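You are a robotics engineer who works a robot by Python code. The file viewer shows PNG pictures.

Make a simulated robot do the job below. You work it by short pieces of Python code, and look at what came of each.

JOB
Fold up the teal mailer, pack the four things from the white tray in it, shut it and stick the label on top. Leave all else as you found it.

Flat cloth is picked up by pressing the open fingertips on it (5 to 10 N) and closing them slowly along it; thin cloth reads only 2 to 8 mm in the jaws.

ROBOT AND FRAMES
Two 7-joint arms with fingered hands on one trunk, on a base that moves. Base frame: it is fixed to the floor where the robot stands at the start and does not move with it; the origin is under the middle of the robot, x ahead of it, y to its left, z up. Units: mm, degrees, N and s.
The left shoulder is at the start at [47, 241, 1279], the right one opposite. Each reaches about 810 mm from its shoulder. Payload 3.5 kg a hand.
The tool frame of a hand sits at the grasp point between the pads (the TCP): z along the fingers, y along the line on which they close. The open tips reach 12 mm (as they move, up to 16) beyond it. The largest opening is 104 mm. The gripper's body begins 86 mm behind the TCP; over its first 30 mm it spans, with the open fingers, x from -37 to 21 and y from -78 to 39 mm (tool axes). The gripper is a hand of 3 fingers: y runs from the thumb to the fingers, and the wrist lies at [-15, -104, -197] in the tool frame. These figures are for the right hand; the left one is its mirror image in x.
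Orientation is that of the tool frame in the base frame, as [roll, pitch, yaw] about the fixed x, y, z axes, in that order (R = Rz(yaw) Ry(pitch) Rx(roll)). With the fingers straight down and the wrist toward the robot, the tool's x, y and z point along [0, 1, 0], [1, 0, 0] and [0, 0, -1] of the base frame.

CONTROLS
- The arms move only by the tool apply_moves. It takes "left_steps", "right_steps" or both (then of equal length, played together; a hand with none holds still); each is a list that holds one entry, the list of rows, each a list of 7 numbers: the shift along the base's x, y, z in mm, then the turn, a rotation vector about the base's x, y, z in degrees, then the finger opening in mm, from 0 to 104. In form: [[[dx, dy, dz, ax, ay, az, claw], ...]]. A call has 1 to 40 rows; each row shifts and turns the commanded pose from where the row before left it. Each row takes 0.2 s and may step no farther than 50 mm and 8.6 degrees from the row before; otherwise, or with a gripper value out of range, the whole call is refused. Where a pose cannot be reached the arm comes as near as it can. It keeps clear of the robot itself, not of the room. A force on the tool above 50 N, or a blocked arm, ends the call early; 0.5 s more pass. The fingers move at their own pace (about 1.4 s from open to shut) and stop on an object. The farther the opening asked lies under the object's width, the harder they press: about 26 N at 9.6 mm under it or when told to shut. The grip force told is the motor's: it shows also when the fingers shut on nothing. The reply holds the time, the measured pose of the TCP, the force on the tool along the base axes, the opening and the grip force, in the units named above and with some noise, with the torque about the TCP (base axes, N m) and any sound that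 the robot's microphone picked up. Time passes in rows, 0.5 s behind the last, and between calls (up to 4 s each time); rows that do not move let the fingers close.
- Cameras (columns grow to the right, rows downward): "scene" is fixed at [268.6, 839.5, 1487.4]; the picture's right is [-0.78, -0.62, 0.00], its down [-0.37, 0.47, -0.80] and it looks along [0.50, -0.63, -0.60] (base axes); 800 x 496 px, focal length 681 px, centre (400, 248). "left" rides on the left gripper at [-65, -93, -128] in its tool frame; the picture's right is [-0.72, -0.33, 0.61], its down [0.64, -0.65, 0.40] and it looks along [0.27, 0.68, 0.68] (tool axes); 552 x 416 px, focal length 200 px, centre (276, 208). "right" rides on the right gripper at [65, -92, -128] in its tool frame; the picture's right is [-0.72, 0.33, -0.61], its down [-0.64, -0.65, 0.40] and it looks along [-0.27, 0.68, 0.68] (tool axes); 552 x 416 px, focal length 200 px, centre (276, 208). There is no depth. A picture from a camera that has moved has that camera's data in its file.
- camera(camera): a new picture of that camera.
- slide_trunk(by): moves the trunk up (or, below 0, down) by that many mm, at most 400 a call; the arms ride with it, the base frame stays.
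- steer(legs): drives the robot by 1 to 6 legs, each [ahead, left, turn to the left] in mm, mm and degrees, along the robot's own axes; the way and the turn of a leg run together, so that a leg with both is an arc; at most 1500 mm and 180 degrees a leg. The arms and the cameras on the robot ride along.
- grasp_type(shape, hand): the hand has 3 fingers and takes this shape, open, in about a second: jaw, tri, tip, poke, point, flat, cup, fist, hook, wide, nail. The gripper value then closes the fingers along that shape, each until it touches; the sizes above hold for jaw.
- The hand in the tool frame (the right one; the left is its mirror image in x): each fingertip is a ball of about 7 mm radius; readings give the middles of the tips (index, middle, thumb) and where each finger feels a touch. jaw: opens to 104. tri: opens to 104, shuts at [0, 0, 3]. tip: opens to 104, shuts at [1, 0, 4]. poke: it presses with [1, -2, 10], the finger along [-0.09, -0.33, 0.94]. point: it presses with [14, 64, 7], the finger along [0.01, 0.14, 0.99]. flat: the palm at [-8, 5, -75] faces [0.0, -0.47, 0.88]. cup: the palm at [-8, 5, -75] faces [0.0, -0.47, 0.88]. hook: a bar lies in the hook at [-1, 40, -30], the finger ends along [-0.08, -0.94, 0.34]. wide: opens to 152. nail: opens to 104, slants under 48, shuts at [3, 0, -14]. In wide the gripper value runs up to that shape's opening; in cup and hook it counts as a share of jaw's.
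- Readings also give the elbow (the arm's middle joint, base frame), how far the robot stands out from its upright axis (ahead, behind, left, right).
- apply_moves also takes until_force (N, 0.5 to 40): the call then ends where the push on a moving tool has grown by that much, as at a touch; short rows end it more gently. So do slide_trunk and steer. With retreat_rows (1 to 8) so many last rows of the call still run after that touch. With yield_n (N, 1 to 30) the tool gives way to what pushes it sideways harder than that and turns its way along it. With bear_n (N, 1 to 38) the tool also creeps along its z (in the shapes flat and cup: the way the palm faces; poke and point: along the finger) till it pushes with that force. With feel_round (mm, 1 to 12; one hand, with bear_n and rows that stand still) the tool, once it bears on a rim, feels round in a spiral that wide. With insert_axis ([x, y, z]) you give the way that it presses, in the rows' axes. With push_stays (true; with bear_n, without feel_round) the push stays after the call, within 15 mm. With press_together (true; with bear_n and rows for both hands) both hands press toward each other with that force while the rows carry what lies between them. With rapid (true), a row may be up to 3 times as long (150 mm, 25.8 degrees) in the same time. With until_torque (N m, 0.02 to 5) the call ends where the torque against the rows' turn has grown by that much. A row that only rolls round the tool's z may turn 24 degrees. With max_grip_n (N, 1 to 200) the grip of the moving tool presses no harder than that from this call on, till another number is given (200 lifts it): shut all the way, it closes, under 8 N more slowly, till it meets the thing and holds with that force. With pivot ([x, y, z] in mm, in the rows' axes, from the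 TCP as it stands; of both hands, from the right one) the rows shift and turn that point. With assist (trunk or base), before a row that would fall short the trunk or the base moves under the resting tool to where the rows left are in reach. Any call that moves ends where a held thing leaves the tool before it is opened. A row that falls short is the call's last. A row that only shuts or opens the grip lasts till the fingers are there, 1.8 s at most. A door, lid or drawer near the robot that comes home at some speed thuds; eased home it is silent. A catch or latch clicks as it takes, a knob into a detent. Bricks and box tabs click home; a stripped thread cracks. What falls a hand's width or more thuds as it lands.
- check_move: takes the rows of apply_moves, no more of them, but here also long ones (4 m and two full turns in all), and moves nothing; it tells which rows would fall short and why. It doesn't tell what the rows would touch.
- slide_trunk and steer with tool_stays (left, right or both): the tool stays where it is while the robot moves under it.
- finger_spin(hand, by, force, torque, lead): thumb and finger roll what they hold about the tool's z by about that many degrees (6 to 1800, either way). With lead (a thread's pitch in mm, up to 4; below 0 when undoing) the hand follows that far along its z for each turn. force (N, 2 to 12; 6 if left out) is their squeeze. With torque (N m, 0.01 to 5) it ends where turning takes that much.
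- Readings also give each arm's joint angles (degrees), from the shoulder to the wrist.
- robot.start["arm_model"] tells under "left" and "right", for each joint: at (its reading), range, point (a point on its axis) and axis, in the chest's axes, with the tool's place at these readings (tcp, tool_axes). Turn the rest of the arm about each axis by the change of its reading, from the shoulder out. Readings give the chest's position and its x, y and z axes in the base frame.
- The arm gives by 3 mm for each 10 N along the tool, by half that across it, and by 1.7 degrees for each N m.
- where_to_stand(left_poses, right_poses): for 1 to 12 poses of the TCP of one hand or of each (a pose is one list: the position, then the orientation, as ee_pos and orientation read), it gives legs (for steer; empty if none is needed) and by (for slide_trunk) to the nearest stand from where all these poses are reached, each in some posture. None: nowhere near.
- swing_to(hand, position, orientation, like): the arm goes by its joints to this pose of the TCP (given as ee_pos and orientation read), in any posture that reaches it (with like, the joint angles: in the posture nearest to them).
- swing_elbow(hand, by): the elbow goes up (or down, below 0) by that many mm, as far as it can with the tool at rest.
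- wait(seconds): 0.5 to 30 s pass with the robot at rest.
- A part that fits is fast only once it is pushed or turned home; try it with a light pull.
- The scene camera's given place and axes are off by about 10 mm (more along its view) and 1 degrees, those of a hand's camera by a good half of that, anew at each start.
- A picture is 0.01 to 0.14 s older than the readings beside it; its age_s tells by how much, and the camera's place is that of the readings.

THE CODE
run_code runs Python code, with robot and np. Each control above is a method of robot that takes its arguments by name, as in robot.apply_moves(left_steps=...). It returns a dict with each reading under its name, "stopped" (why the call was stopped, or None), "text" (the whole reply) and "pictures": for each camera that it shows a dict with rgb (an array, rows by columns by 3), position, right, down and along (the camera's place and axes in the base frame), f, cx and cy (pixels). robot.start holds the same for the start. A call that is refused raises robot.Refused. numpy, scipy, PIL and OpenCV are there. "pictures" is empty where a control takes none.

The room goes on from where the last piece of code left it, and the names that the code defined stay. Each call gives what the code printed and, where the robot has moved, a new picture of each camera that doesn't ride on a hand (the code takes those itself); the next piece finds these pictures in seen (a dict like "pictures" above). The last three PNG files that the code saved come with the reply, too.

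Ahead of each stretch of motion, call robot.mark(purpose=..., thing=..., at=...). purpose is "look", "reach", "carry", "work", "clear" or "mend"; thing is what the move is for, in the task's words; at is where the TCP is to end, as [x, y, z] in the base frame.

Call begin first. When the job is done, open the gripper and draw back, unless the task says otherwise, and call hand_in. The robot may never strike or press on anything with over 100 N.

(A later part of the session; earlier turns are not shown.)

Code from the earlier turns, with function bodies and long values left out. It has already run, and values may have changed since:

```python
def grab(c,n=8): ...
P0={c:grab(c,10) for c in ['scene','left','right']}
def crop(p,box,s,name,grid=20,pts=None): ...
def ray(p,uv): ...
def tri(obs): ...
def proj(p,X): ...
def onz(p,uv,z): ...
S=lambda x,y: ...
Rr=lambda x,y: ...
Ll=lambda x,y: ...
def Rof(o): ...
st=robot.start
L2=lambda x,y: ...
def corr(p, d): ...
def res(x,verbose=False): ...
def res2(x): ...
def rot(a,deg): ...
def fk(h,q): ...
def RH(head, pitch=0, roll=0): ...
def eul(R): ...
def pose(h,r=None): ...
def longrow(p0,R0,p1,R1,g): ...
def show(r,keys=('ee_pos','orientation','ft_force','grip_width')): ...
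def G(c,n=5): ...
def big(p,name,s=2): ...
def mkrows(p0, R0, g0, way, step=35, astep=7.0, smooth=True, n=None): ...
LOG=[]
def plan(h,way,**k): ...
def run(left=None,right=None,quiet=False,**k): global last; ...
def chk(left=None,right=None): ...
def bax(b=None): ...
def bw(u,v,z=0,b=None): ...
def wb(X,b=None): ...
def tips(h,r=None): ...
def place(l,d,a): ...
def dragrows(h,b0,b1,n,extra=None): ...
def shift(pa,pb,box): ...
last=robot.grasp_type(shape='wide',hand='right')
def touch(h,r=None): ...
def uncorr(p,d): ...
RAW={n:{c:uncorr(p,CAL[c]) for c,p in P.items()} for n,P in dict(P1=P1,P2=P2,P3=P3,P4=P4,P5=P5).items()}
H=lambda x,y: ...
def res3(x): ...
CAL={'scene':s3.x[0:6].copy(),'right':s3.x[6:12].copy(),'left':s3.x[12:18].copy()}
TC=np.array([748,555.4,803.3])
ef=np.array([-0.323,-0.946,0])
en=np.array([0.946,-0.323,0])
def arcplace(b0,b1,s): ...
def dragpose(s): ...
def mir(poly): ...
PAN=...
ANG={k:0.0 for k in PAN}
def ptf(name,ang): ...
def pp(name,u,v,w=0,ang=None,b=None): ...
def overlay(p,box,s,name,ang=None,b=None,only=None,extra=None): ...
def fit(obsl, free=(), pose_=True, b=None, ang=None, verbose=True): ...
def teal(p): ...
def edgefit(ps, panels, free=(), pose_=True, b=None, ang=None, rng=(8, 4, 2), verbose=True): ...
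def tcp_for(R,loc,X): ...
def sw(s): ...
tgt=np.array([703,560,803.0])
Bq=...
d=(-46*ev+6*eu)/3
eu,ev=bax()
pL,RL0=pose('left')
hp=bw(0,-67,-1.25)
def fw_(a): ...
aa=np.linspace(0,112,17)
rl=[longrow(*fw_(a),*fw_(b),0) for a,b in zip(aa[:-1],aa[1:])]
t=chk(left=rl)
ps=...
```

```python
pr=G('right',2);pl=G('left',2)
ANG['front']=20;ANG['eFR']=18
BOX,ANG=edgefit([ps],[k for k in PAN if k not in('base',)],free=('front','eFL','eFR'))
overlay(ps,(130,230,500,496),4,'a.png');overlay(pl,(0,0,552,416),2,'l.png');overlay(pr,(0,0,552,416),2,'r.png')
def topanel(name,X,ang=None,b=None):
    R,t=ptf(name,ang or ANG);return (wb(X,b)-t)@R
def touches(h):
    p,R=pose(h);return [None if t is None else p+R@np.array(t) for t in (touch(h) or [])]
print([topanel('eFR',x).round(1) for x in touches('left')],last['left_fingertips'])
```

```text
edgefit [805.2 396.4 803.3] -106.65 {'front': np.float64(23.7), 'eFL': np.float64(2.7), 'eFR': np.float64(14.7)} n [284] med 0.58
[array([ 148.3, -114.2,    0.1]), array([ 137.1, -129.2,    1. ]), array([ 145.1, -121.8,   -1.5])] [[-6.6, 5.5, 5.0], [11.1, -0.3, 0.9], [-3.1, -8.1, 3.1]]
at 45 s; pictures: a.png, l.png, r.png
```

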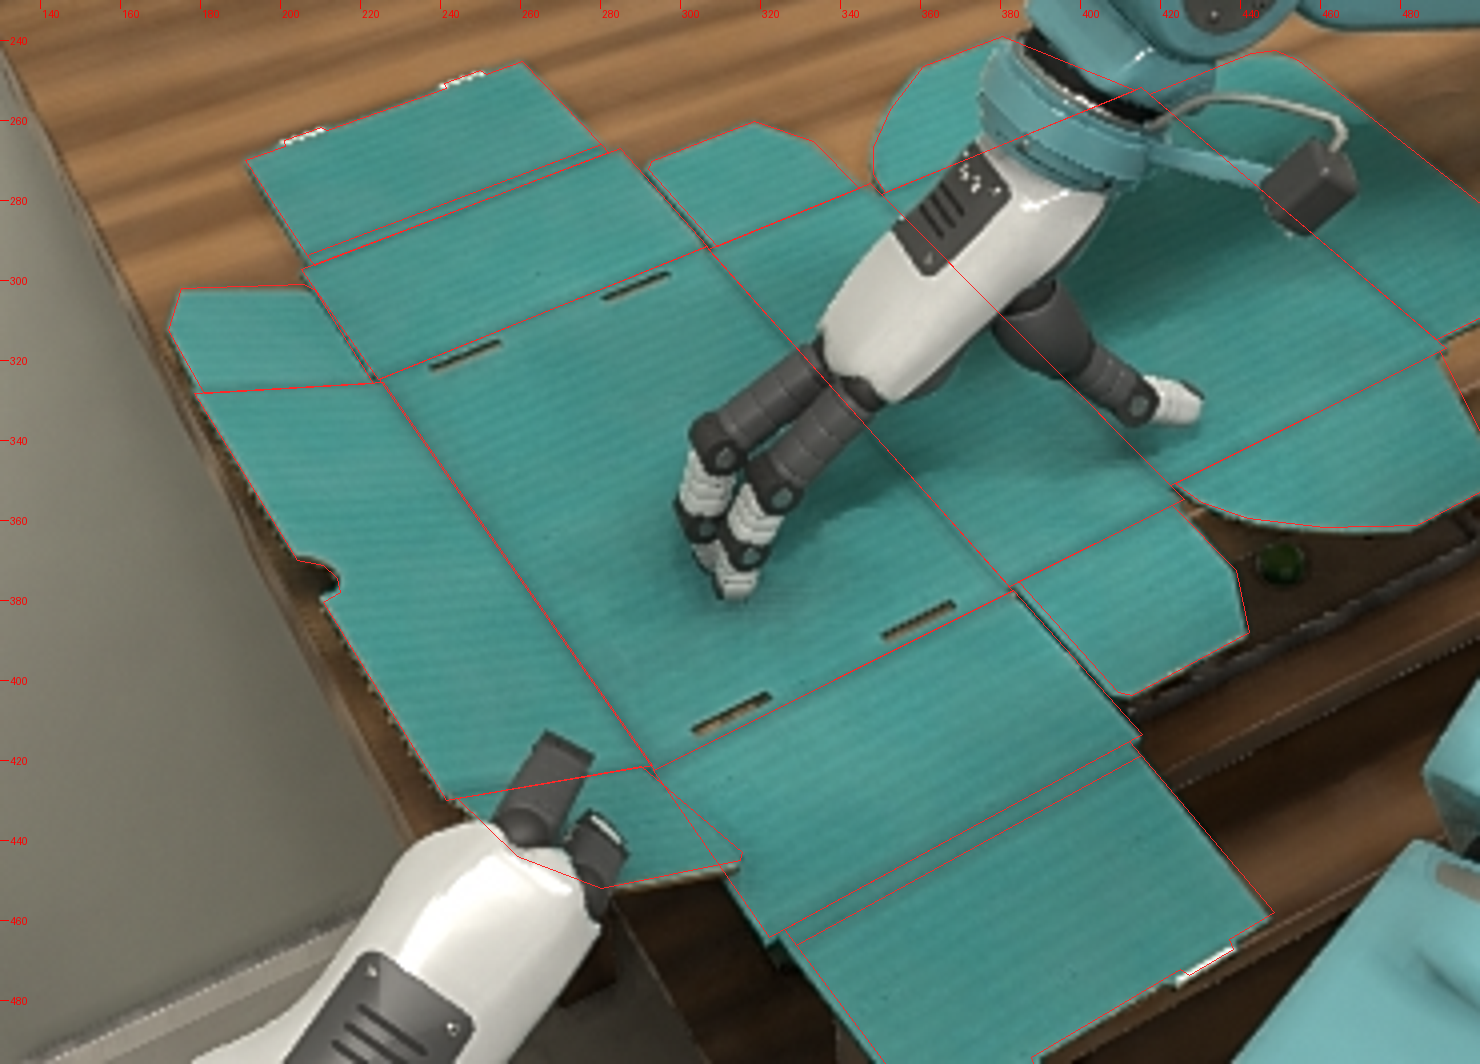

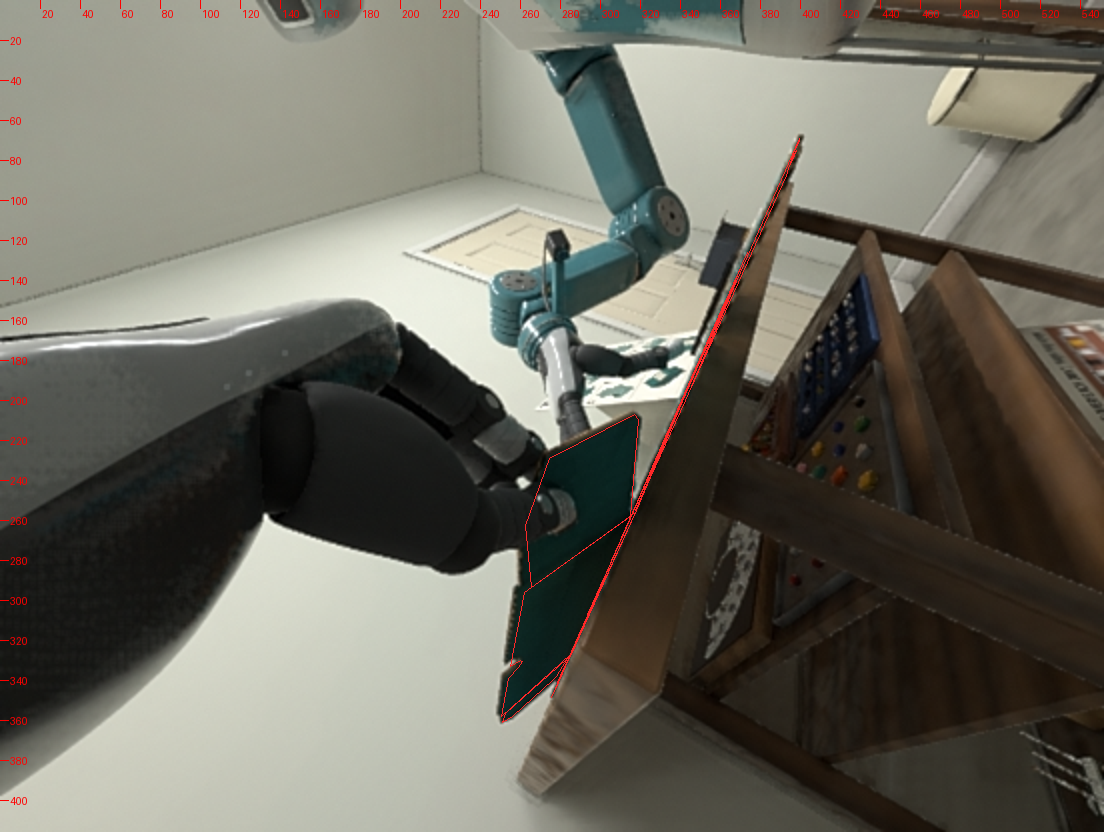

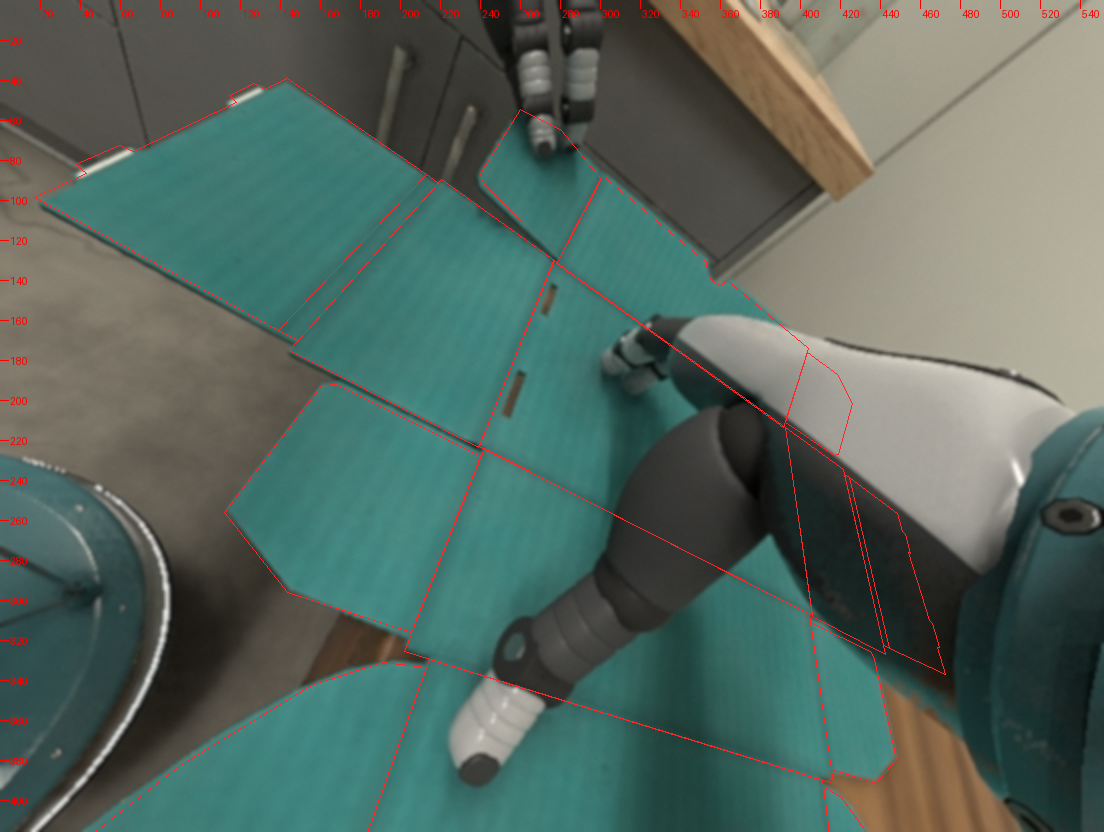

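```python
eu,ev=bax()
def thumbloc(g): return np.array([0,-(6+g/2),2.0])
pL,RLc=pose('left')
g=24
def TL(a,u=82,r=55,ah=None):
    X=pp('front',u,-67-r,-9.5,ang={'front':a})
    ah=max(42,a-8) if ah is None else ah
    R=rot(-eu,ah-42)@RLc
    return (tcp_for(R,thumbloc(g),X),R,g)
th=tips('left')[2]
way=[(tcp_for(RLc,thumbloc(g),th+[0,0,-5]),RLc,g),TL(27,u=112,r=59),TL(27,u=88,r=58)]+[TL(a) for a in (36,50,65,80,95,105,112)]
r1=[longrow(pL,RLc,way[0][0],RLc,g)]+[[0]*6+[g]]
r2=mkrows(way[0][0],RLc,g,way[1:],step=16,astep=6)
robot.mark(purpose='work',thing='teal mailer front wall',at=list(map(float,way[-1][0])))
t=chk(left=r1+r2);print(len(r2))
if 'short' not in t:
    run(right=[[0,0,0,0,0,0,152]],bear_n=14,push_stays=True,quiet=True)
    run(left=r1,quiet=True)
    run(left=r2+[[0]*6+[g]]*3);print(touch('left'),last['left_ft_torque'],last['left_joint angles'])
    ps=G('scene',2);pr=G('right',2);pl=G('left',2);ANG.update(front=110,eFR=5,eFL=0)
    overlay(ps,(130,230,500,496),4,'a.png');overlay(pl,(0,0,552,416),2,'l.png');overlay(pr,(0,0,552,416),2,'r.png')
```

```text
every row is in reach
left fingertips at the last pose, as now bent (base frame): [[733.0, 453.0, 844.0], [744.0, 451.0, 860.0], [738.0, 465.0, 852.0]]
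16
t 51.1 stopped None
  left [[736.0, 454.7, 855.7], [-159.6, -40.2, -29.9], [2.1, 1.8, 0.0], 26.4]
  right [[716.7, 346.4, 803.2], [-176.9, -4.3, 152.1], [-1.8, -3.6, 14.3], 151.0]
   ["left joints allow a turn about the tool's z of: [190.0, -90.0]"]
[None, None, [0.7, -15.5, 3.3]] [0.0, 0.02, 0.0] [52.9, 65.3, -61.2, 129.3, -117.8, 47.0, 114.8]
at 51 s; pictures: scene, a.png, l.png, r.png
```

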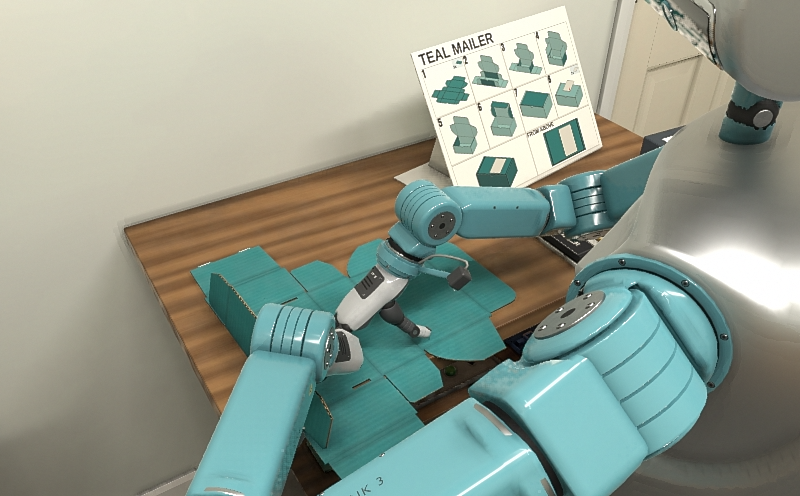

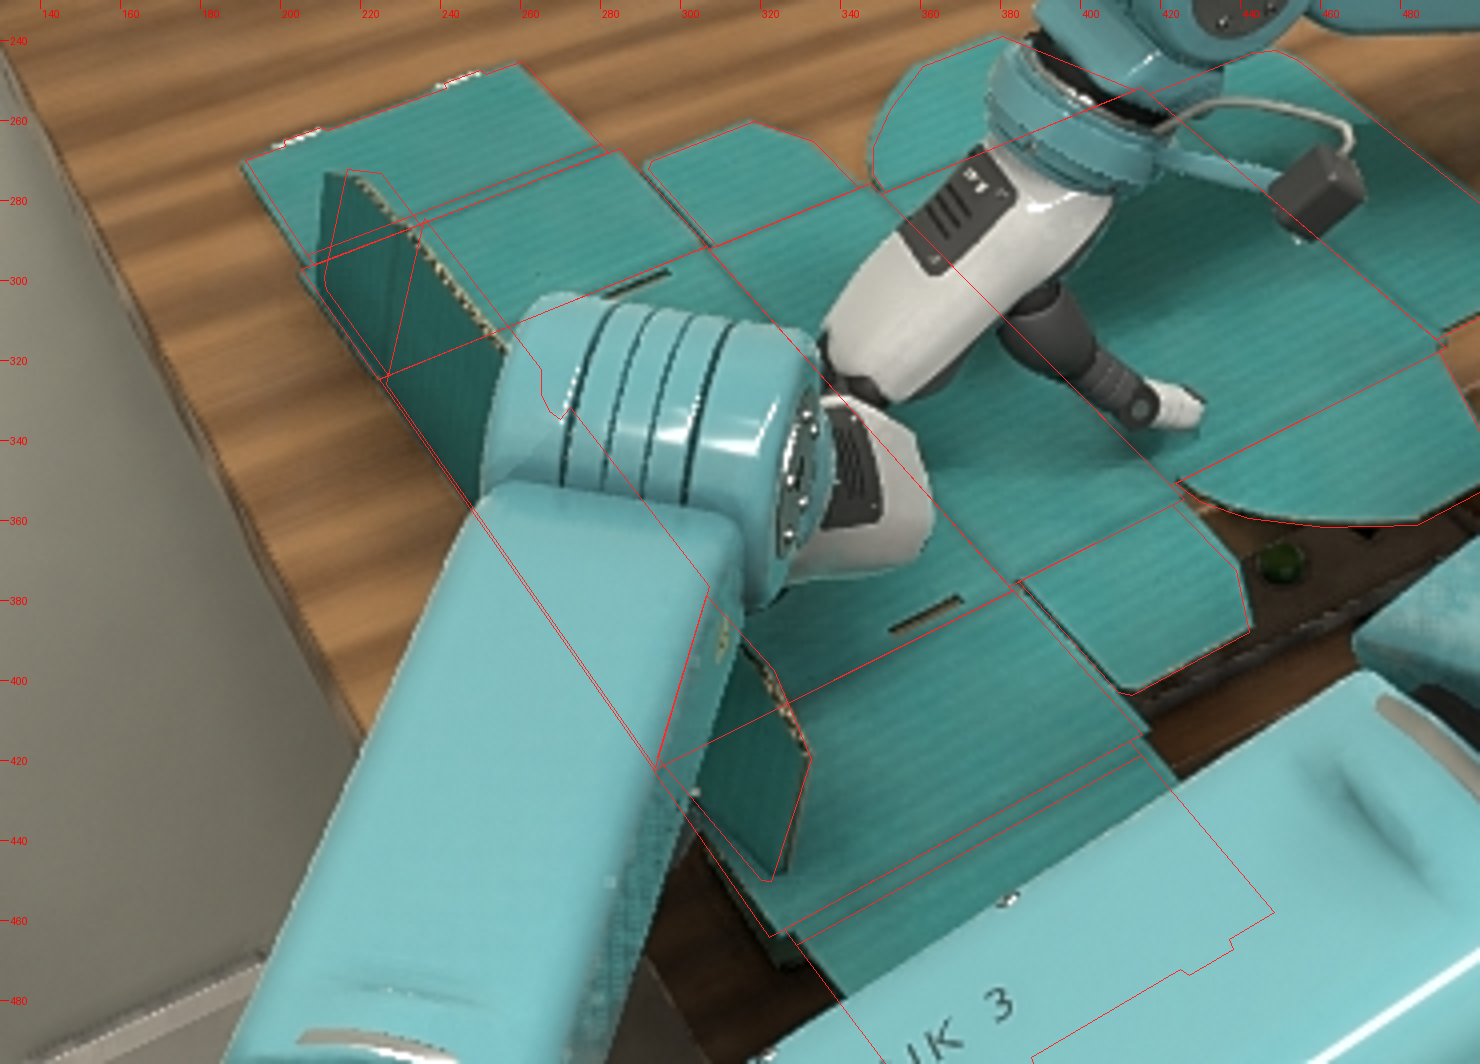

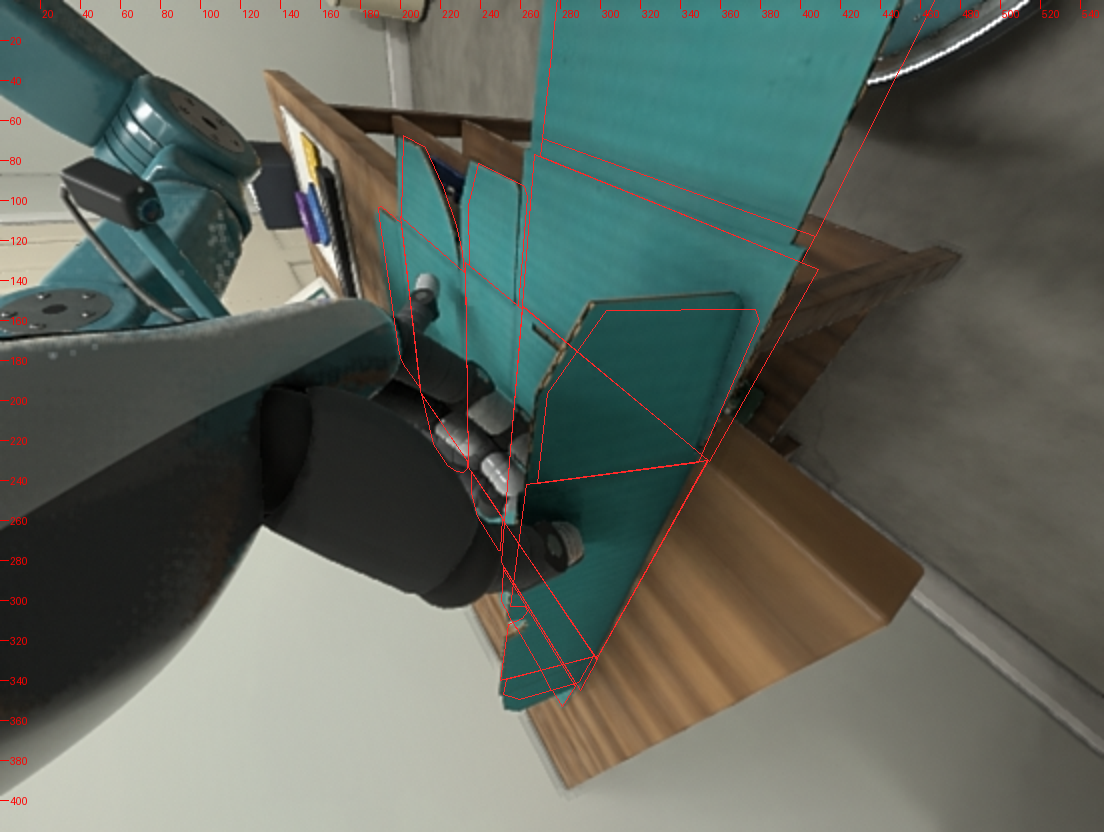

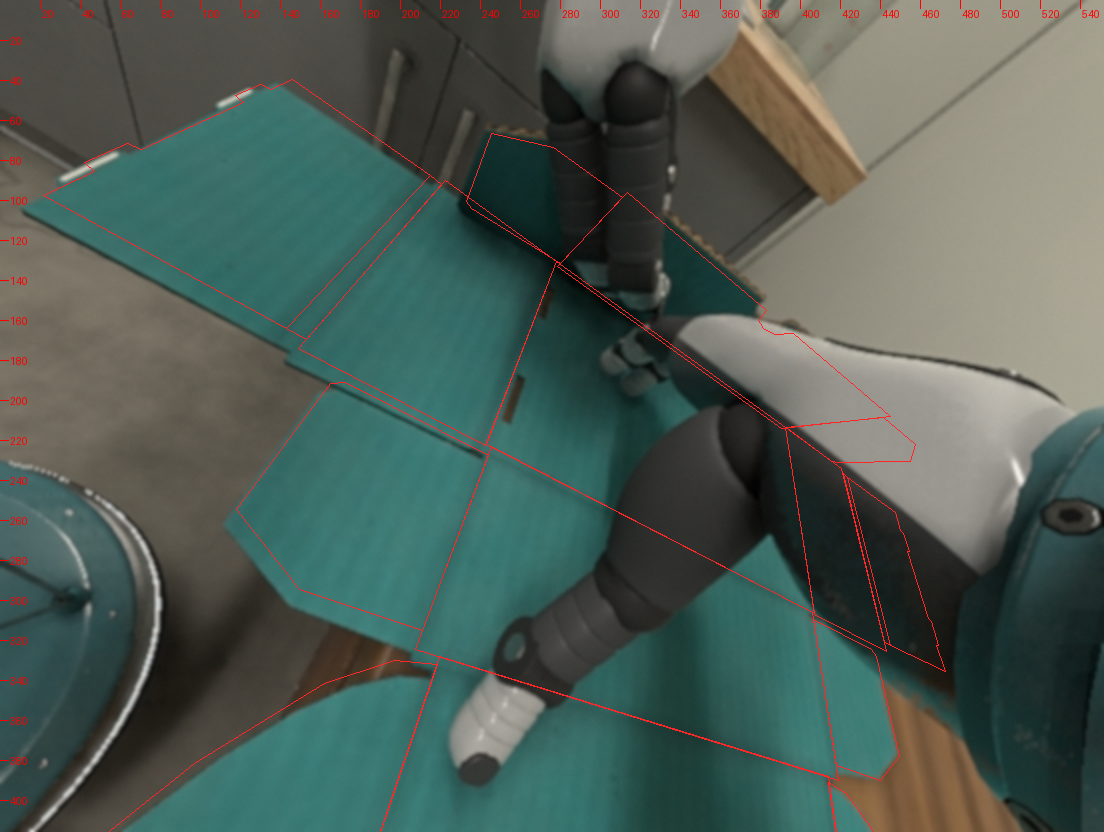

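```python
ALLP=[k for k in PAN if k!='base']
ANG.update(front=103,eFR=10)
BOX,ANG=edgefit([ps,pl,pr],ALLP,free=('front','eFL','eFR'))
print(topanel('front',touches('left')[2]).round(1),wb(tips('left')).round(0),wb(tips('right')).round(0))
pL,RLn=pose('left');eu,ev=bax()
run(left=plan('left',[(pL-12*ev+[0,0,1],RLn,46)],n=3)+[[0]*6+[46]]*2);print(touch('left'))
ps=G('scene',2);pr=G('right',2);pl=G('left',2);ANG['front']=88
BOX,ANG=edgefit([ps,pl,pr],ALLP,free=('front','eFL','eFR'),rng=(12,8,4,2))
overlay(ps,(130,230,500,496),4,'a.png');overlay(pl,(0,0,552,416),2,'l.png');overlay(pr,(0,0,552,416),2,'r.png')
```

```text
edgefit [802.8 394.2 803.3] -105.59 {'front': np.float64(106.7), 'eFL': np.float64(-5.1), 'eFR': np.float64(-1.3)} n [253, 223, 104] med 0.89
[  77.7 -123.7   -6.5] [[ 83. -24.  41.]
 [ 70. -21.  51.]
 [ 79. -62.  56.]] [[ 57. -14.   9.]
 [ 42. -10.   8.]
 [ 86. 149.  18.]]
t 52.6 stopped None
  left [[737.5, 466.8, 855.6], [-159.8, -40.0, -29.7], [-0.4, 2.3, 0.0], 50.3]
  right [[716.6, 346.3, 803.2], [-176.7, -4.3, 152.1], [-2.0, -3.0, 14.9], 151.0]
   ["left joints allow a turn about the tool's z of: [190.0, -100.0]"]
[None, None, [0.7, -33.8, -8.9]]
edgefit [802.8 394.3 803.3] -105.58 {'front': np.float64(78.8), 'eFL': np.float64(0.5), 'eFR': np.float64(6.4)} n [281, 238, 116] med 0.98
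at 53 s; pictures: scene, a.png, l.png, r.png
```

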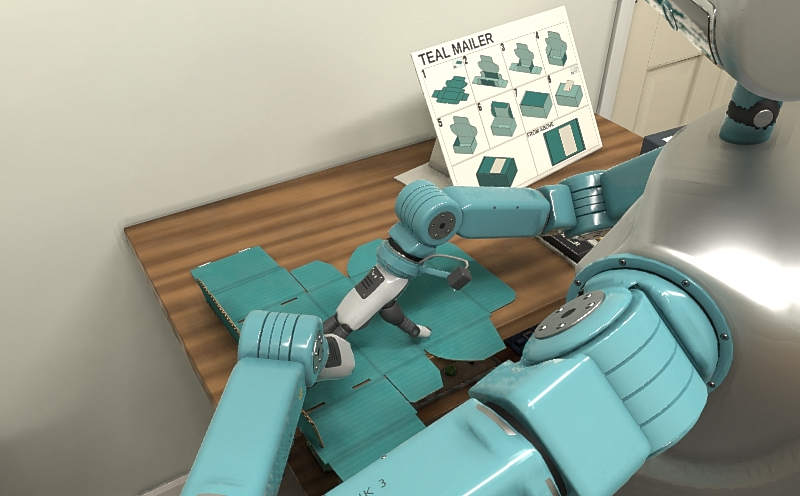

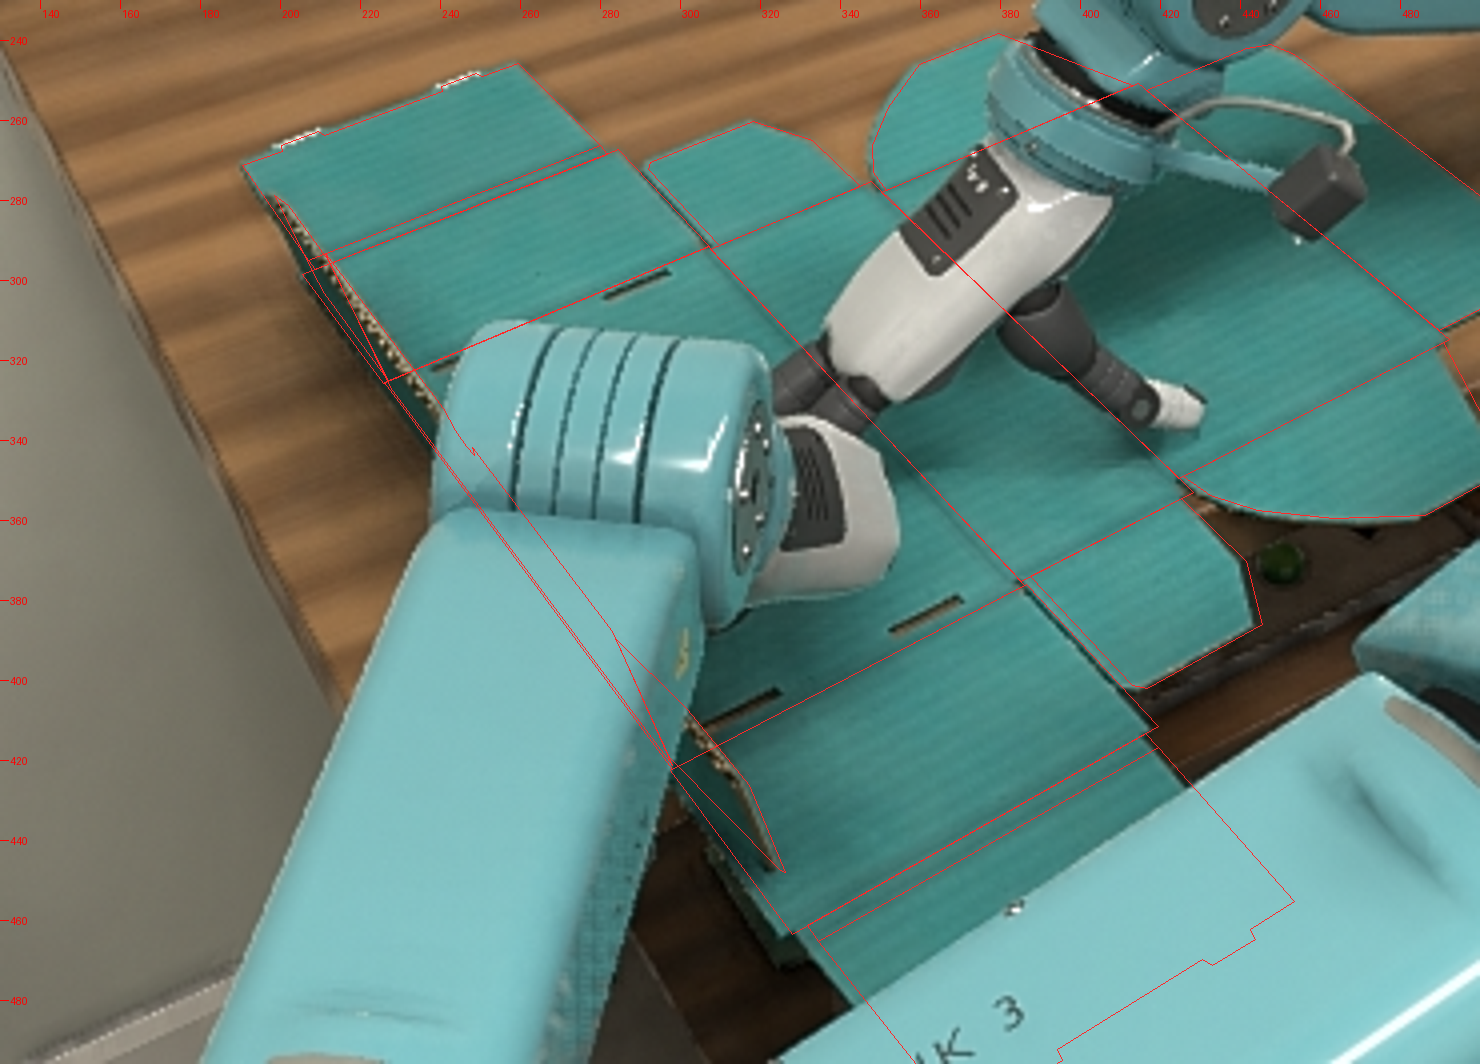

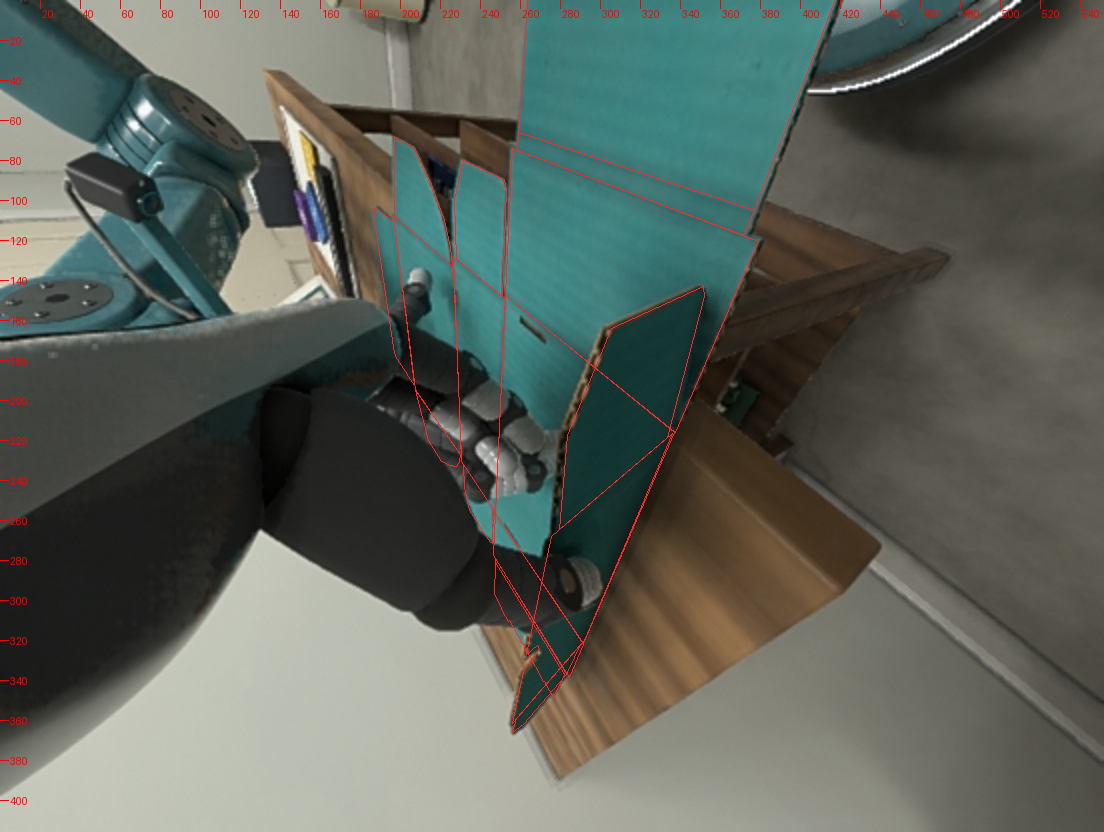

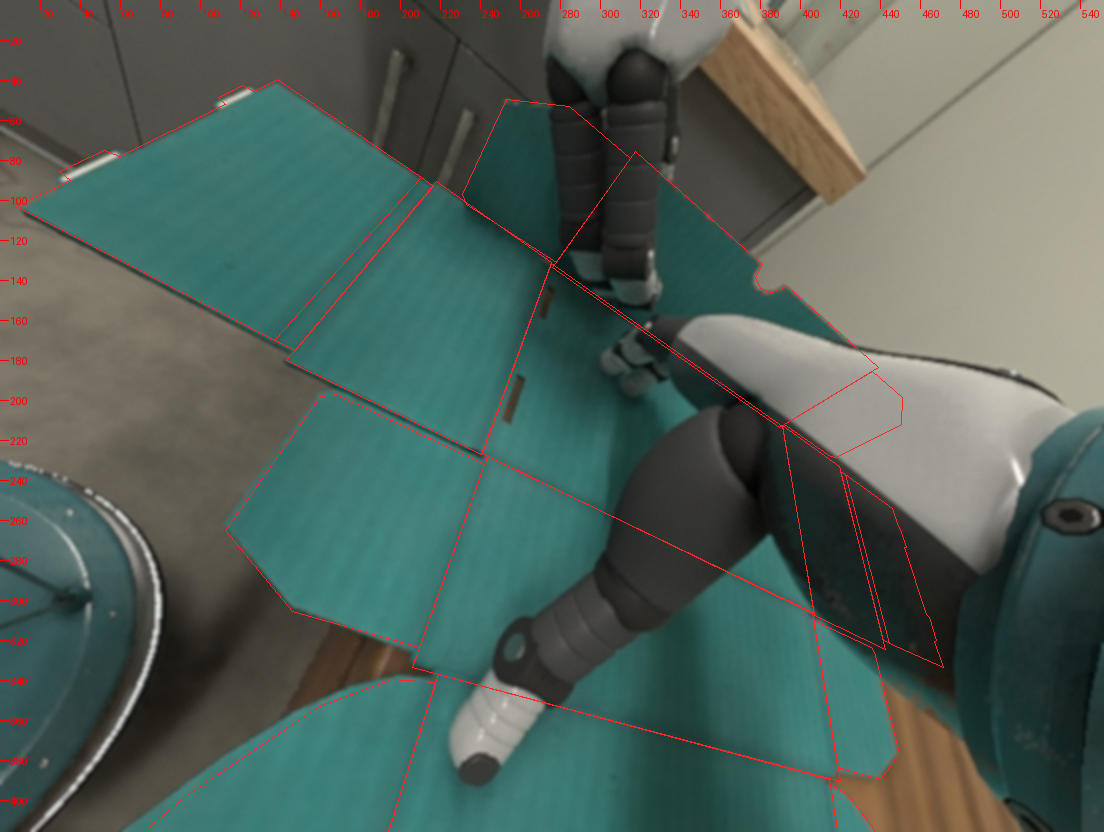

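```python
for i in range(2):
    last=robot.wait(seconds=1.5);print(last['left_ft_force'],last['left_ft_torque'],touch('left'),last['right_ft_force'])
print(LOG[-2]['text'][:420])
print(LOG[-1]['text'][:420])
print(topanel('front',touches('left')[2]).round(1))
```

```text
[-0.3, 2.4, 0.1] [-0.05, -0.03, 0.02] [None, None, [2.1, -28.6, -3.4]] [-1.9, -2.9, 14.4]
[0.8, 2.0, 0.0] [-0.04, 0.01, 0.02] [None, None, [2.8, -28.5, -4.2]] [-0.9, -2.7, 14.3]
time_s: 51.1
left_ee_pos: [736.0, 454.7, 855.7]
left_orientation: [-159.6, -40.2, -29.9]
left_ft_force: [2.1, 1.8, 0.0]
left_mean force: [2.02, 2.53, 0.18]
left_ft_torque: [0.0, 0.02, 0.0]
left_grip_width: 26.4
left_grip_force: 0.1
left_shape: jaw
left_fingertips: [[-5.7, 18.9, 3.1], [10.4, 19.1, 4.0], [-0.4, -21.9, 2.3]]
left_touch: [-, -, [0.7, -15.5, 3.3]]
left_joint angles: [52.9, 65.3, -61.2, 129.3, -117.8, 47.0
time_s: 52.6
left_ee_pos: [737.5, 466.8, 855.6]
left_orientation: [-159.8, -40.0, -29.7]
left_ft_force: [-0.4, 2.3, 0.0]
left_mean force: [0.2, 0.88, -0.9]
left_ft_torque: [-0.03, -0.02, 0.0]
left_grip_width: 50.3
left_grip_force: 0.0
left_shape: jaw
left_fingertips: [[-5.4, 29.9, 3.9], [11.4, 30.0, 4.0], [-1.2, -37.0, 3.0]]
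left_touch: [-, -, [0.7, -33.8, -8.9]]
left_joint angles: [52.8, 67.1, -60.8, 128.1, -114.5, 
[  82.6 -134.     0.2]
at 56 s; pictures: scene
```

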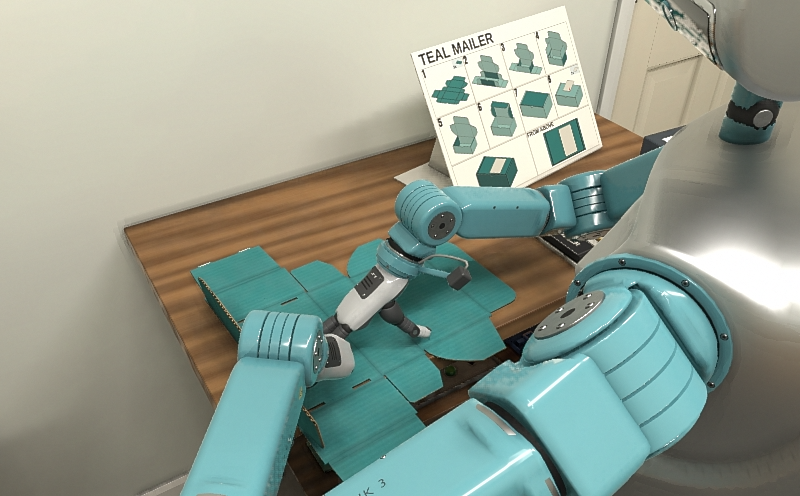

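```python
print(last['text'][:420])
def look(free,panels=None,rng=(10,6,3,2),cams=('scene','left','right'),boxs=(130,180,520,496),pose_=True,s=3.5):
    global BOX,ANG,PS
    PS={c:G(c,2) for c in ('scene','left','right')}
    if free is not None:
        BOX,ANG=edgefit([PS[c] for c in cams],panels or ALLP,free=free,rng=rng,pose_=pose_)
    overlay(PS['scene'],boxs,s,'a.png');overlay(PS['left'],(0,0,552,416),2,'l.png');overlay(PS['right'],(0,0,552,416),2,'r.png')
pr=G('right',2);pl=G('left',2);ps=G('scene',2)
BOX,ANG=edgefit([ps,pl,pr],ALLP,free=('front','eFL','eFR'),rng=(8,4,2))
```

```text
time_s: 55.6
left_ee_pos: [737.7, 466.9, 855.7]
left_orientation: [-159.8, -40.0, -29.7]
left_ft_force: [0.8, 2.0, 0.0]
left_mean force: [0.05, 1.79, 0.08]
left_ft_torque: [-0.04, 0.01, 0.02]
left_grip_width: 47.1
left_grip_force: 0.0
left_shape: jaw
left_fingertips: [[-5.4, 29.9, 3.9], [11.4, 30.0, 4.0], [0.2, -33.5, 3.0]]
left_touch: [-, -, [2.8, -28.5, -4.2]]
left_joint angles: [52.8, 67.1, -60.8, 128.2, -114.5, 4
edgefit [803.  394.2 803.3] -105.61 {'front': np.float64(81.6), 'eFL': np.float64(-1.3), 'eFR': np.float64(6.4)} n [282, 233, 113] med 0.97
at 56 s; pictures: none, as the robot has not moved
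```

```python
g=46
way=[TL(70,ah=88),TL(55,ah=72),TL(42,ah=60)]
run(left=plan('left',way,step=16)+[[0]*6+[g]]*3);print(touch('left'),last['left_mean force'])
ANG['front']=55
look(('front','eFL','eFR'),rng=(16,10,6,3,2))
print(topanel('front',tips('left')[2]).round(1))
```

```text
t 57.9 stopped None
  left [[746.3, 502.3, 845.8], [144.1, -35.6, 7.1], [1.1, -0.4, -0.2], 46.8]
  right [[716.9, 346.4, 802.9], [-176.8, -4.3, 152.1], [-0.8, -1.7, 13.1], 151.0]
   ["left joints allow a turn about the tool's z of: [190.0, -160.0]"]
None [0.04, -0.28, 0.01]
edgefit [803.3 394.3 803.3] -105.53 {'front': np.float64(50.7), 'eFL': np.float64(1.4), 'eFR': np.float64(8.0)} n [260, 181, 120] med 0.77
[  81.7 -118.4  -22.6]
at 58 s; pictures: scene, a.png, l.png, r.png
```

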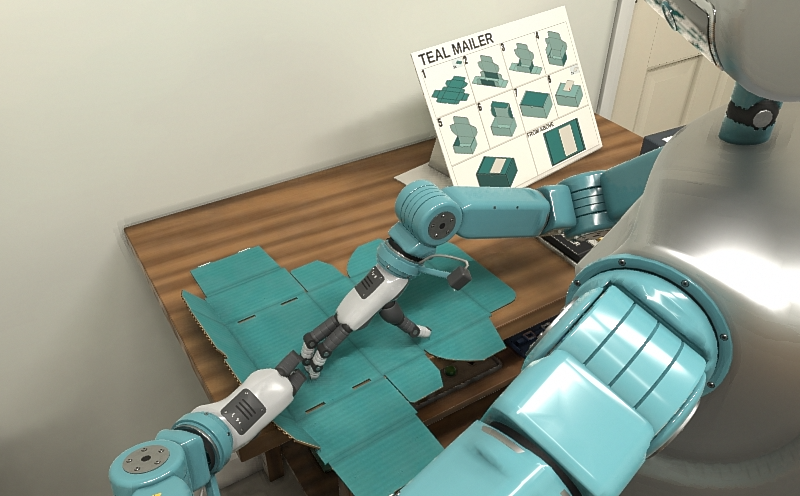

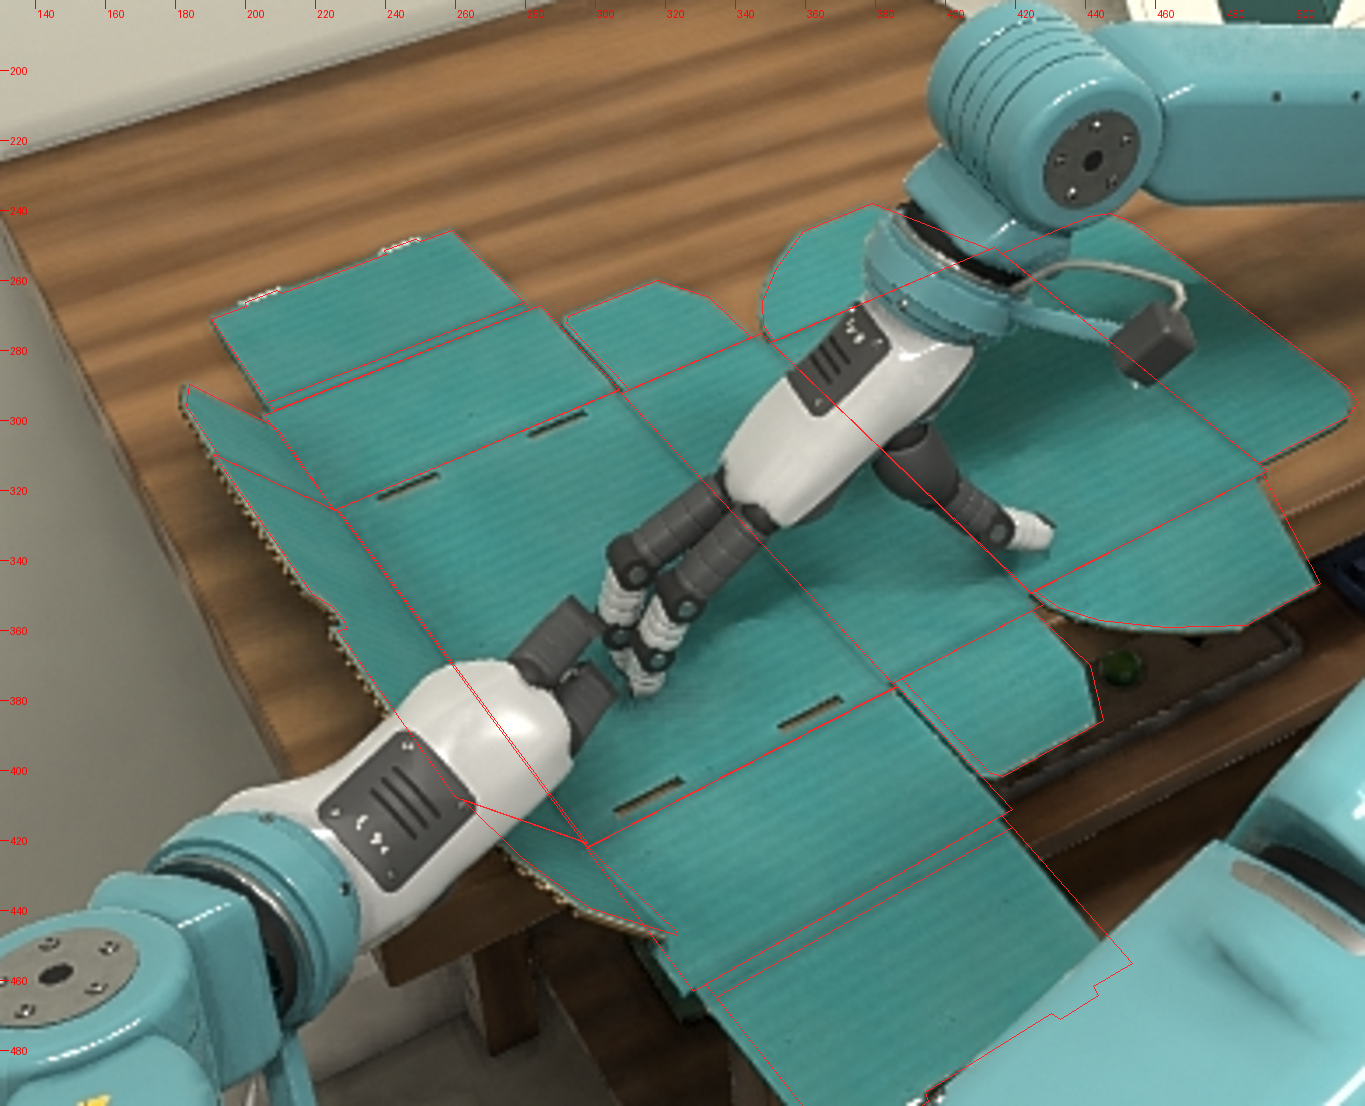

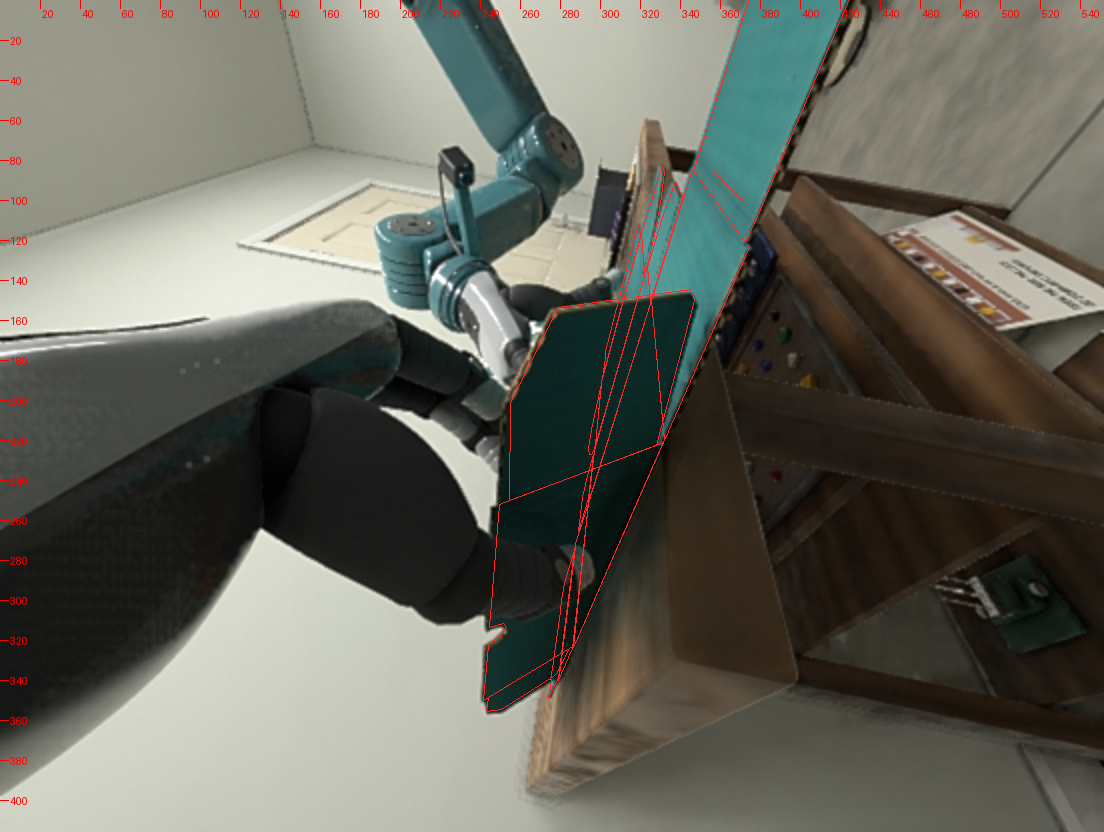

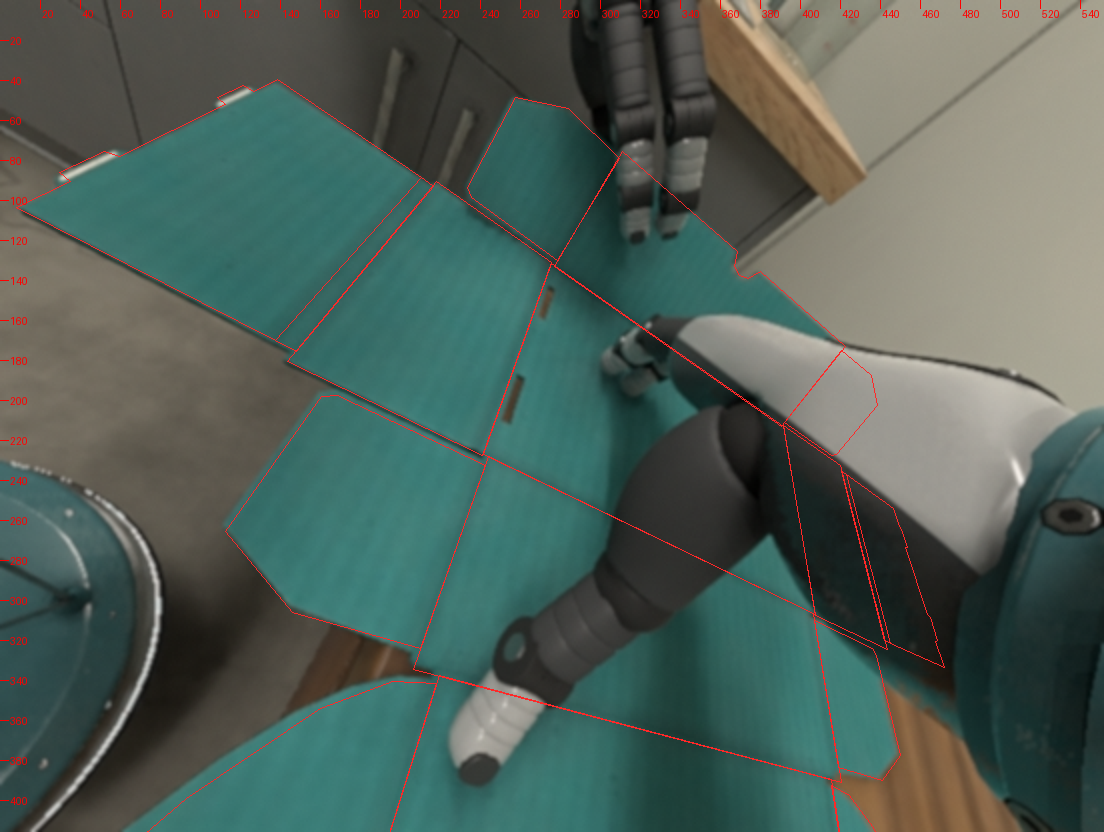

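```python
def onplane_tool(p,uv,tp,tR,x):
    o,d=ray(p,uv);o=tR.T@(o-tp);d=tR.T@d;return (o+d*(x-o[0])/d[0]).round(0)
sc0=corr(P0['scene'],CAL['scene']);tp,tR=pose('right',st)
A6=lambda x,y:(590+x/6,10+y/6)
for n,uv,x in [('iPIP',A6(222,850),15),('iDIP',A6(168,930),14),('iMCP',A6(325,690),12),('mPIP',A6(178,772),-5),('tIP',A6(654,1052),8),('tMCP',A6(655,895),3),('tbase',A6(625,700),3),('back1',A6(345,620),-5),('back2',A6(510,535),-5),('back3',A6(725,455),-8),('palm1',A6(430,740),0),('heel',A6(800,690),0),('flangeTop',A6(850,335),-15),('flangeBot',A6(930,645),0),('cam1',A6(965,735),65),('cam2',A6(1085,592),65),('cam3',A6(1120,660),65),('cam4',A6(925,662),65)]:
    print(n,onplane_tool(sc0,uv,tp,tR,x))
sc4=corr(RAW['P4']['scene'],CAL['scene']);tp=np.array([862.9,336.1,816.3]);tR=Rof([-178.9,-0.2,135.3])
A5=lambda x,y:(180+x/5,190+y/5)
for n,uv,x in [('iPIP',A5(364,488),15),('iDIP',A5(328,546),14),('iMCP',A5(458,395),12),('tIP',A5(818,498),8),('tMCP',A5(750,425),3),('tbase',A5(675,340),3)]:
    print('wide',n,onplane_tool(sc4,uv,tp,tR,x))
```

```text
iPIP [ 15.  46. -34.]
iDIP [ 14.  54. -11.]
iMCP [ 12.  34. -76.]
mPIP [ -5.  67. -39.]
tIP [  8. -51. -17.]
tMCP [  3. -41. -49.]
tbase [  3. -24. -89.]
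back1 [ -5.  38. -85.]
back2 [  -5.    9. -113.]
back3 [  -8.  -27. -139.]
palm1 [  0.  13. -66.]
heel [   0.  -55. -100.]
flangeTop [ -15.  -41. -165.]
flangeBot [   0.  -76. -116.]
cam1 [  65.  -97. -128.]
cam2 [  65. -108. -160.]
cam3 [  65. -117. -150.]
cam4 [  65.  -87. -140.]
wide iPIP [ 15.  64. -50.]
wide iDIP [ 14.  77. -29.]
wide iMCP [ 12.  35. -78.]
wide tIP [  8. -63. -28.]
wide tMCP [  3. -45. -53.]
wide tbase [  3. -27. -85.]
at 58 s; pictures: none, as the robot has not moved
```

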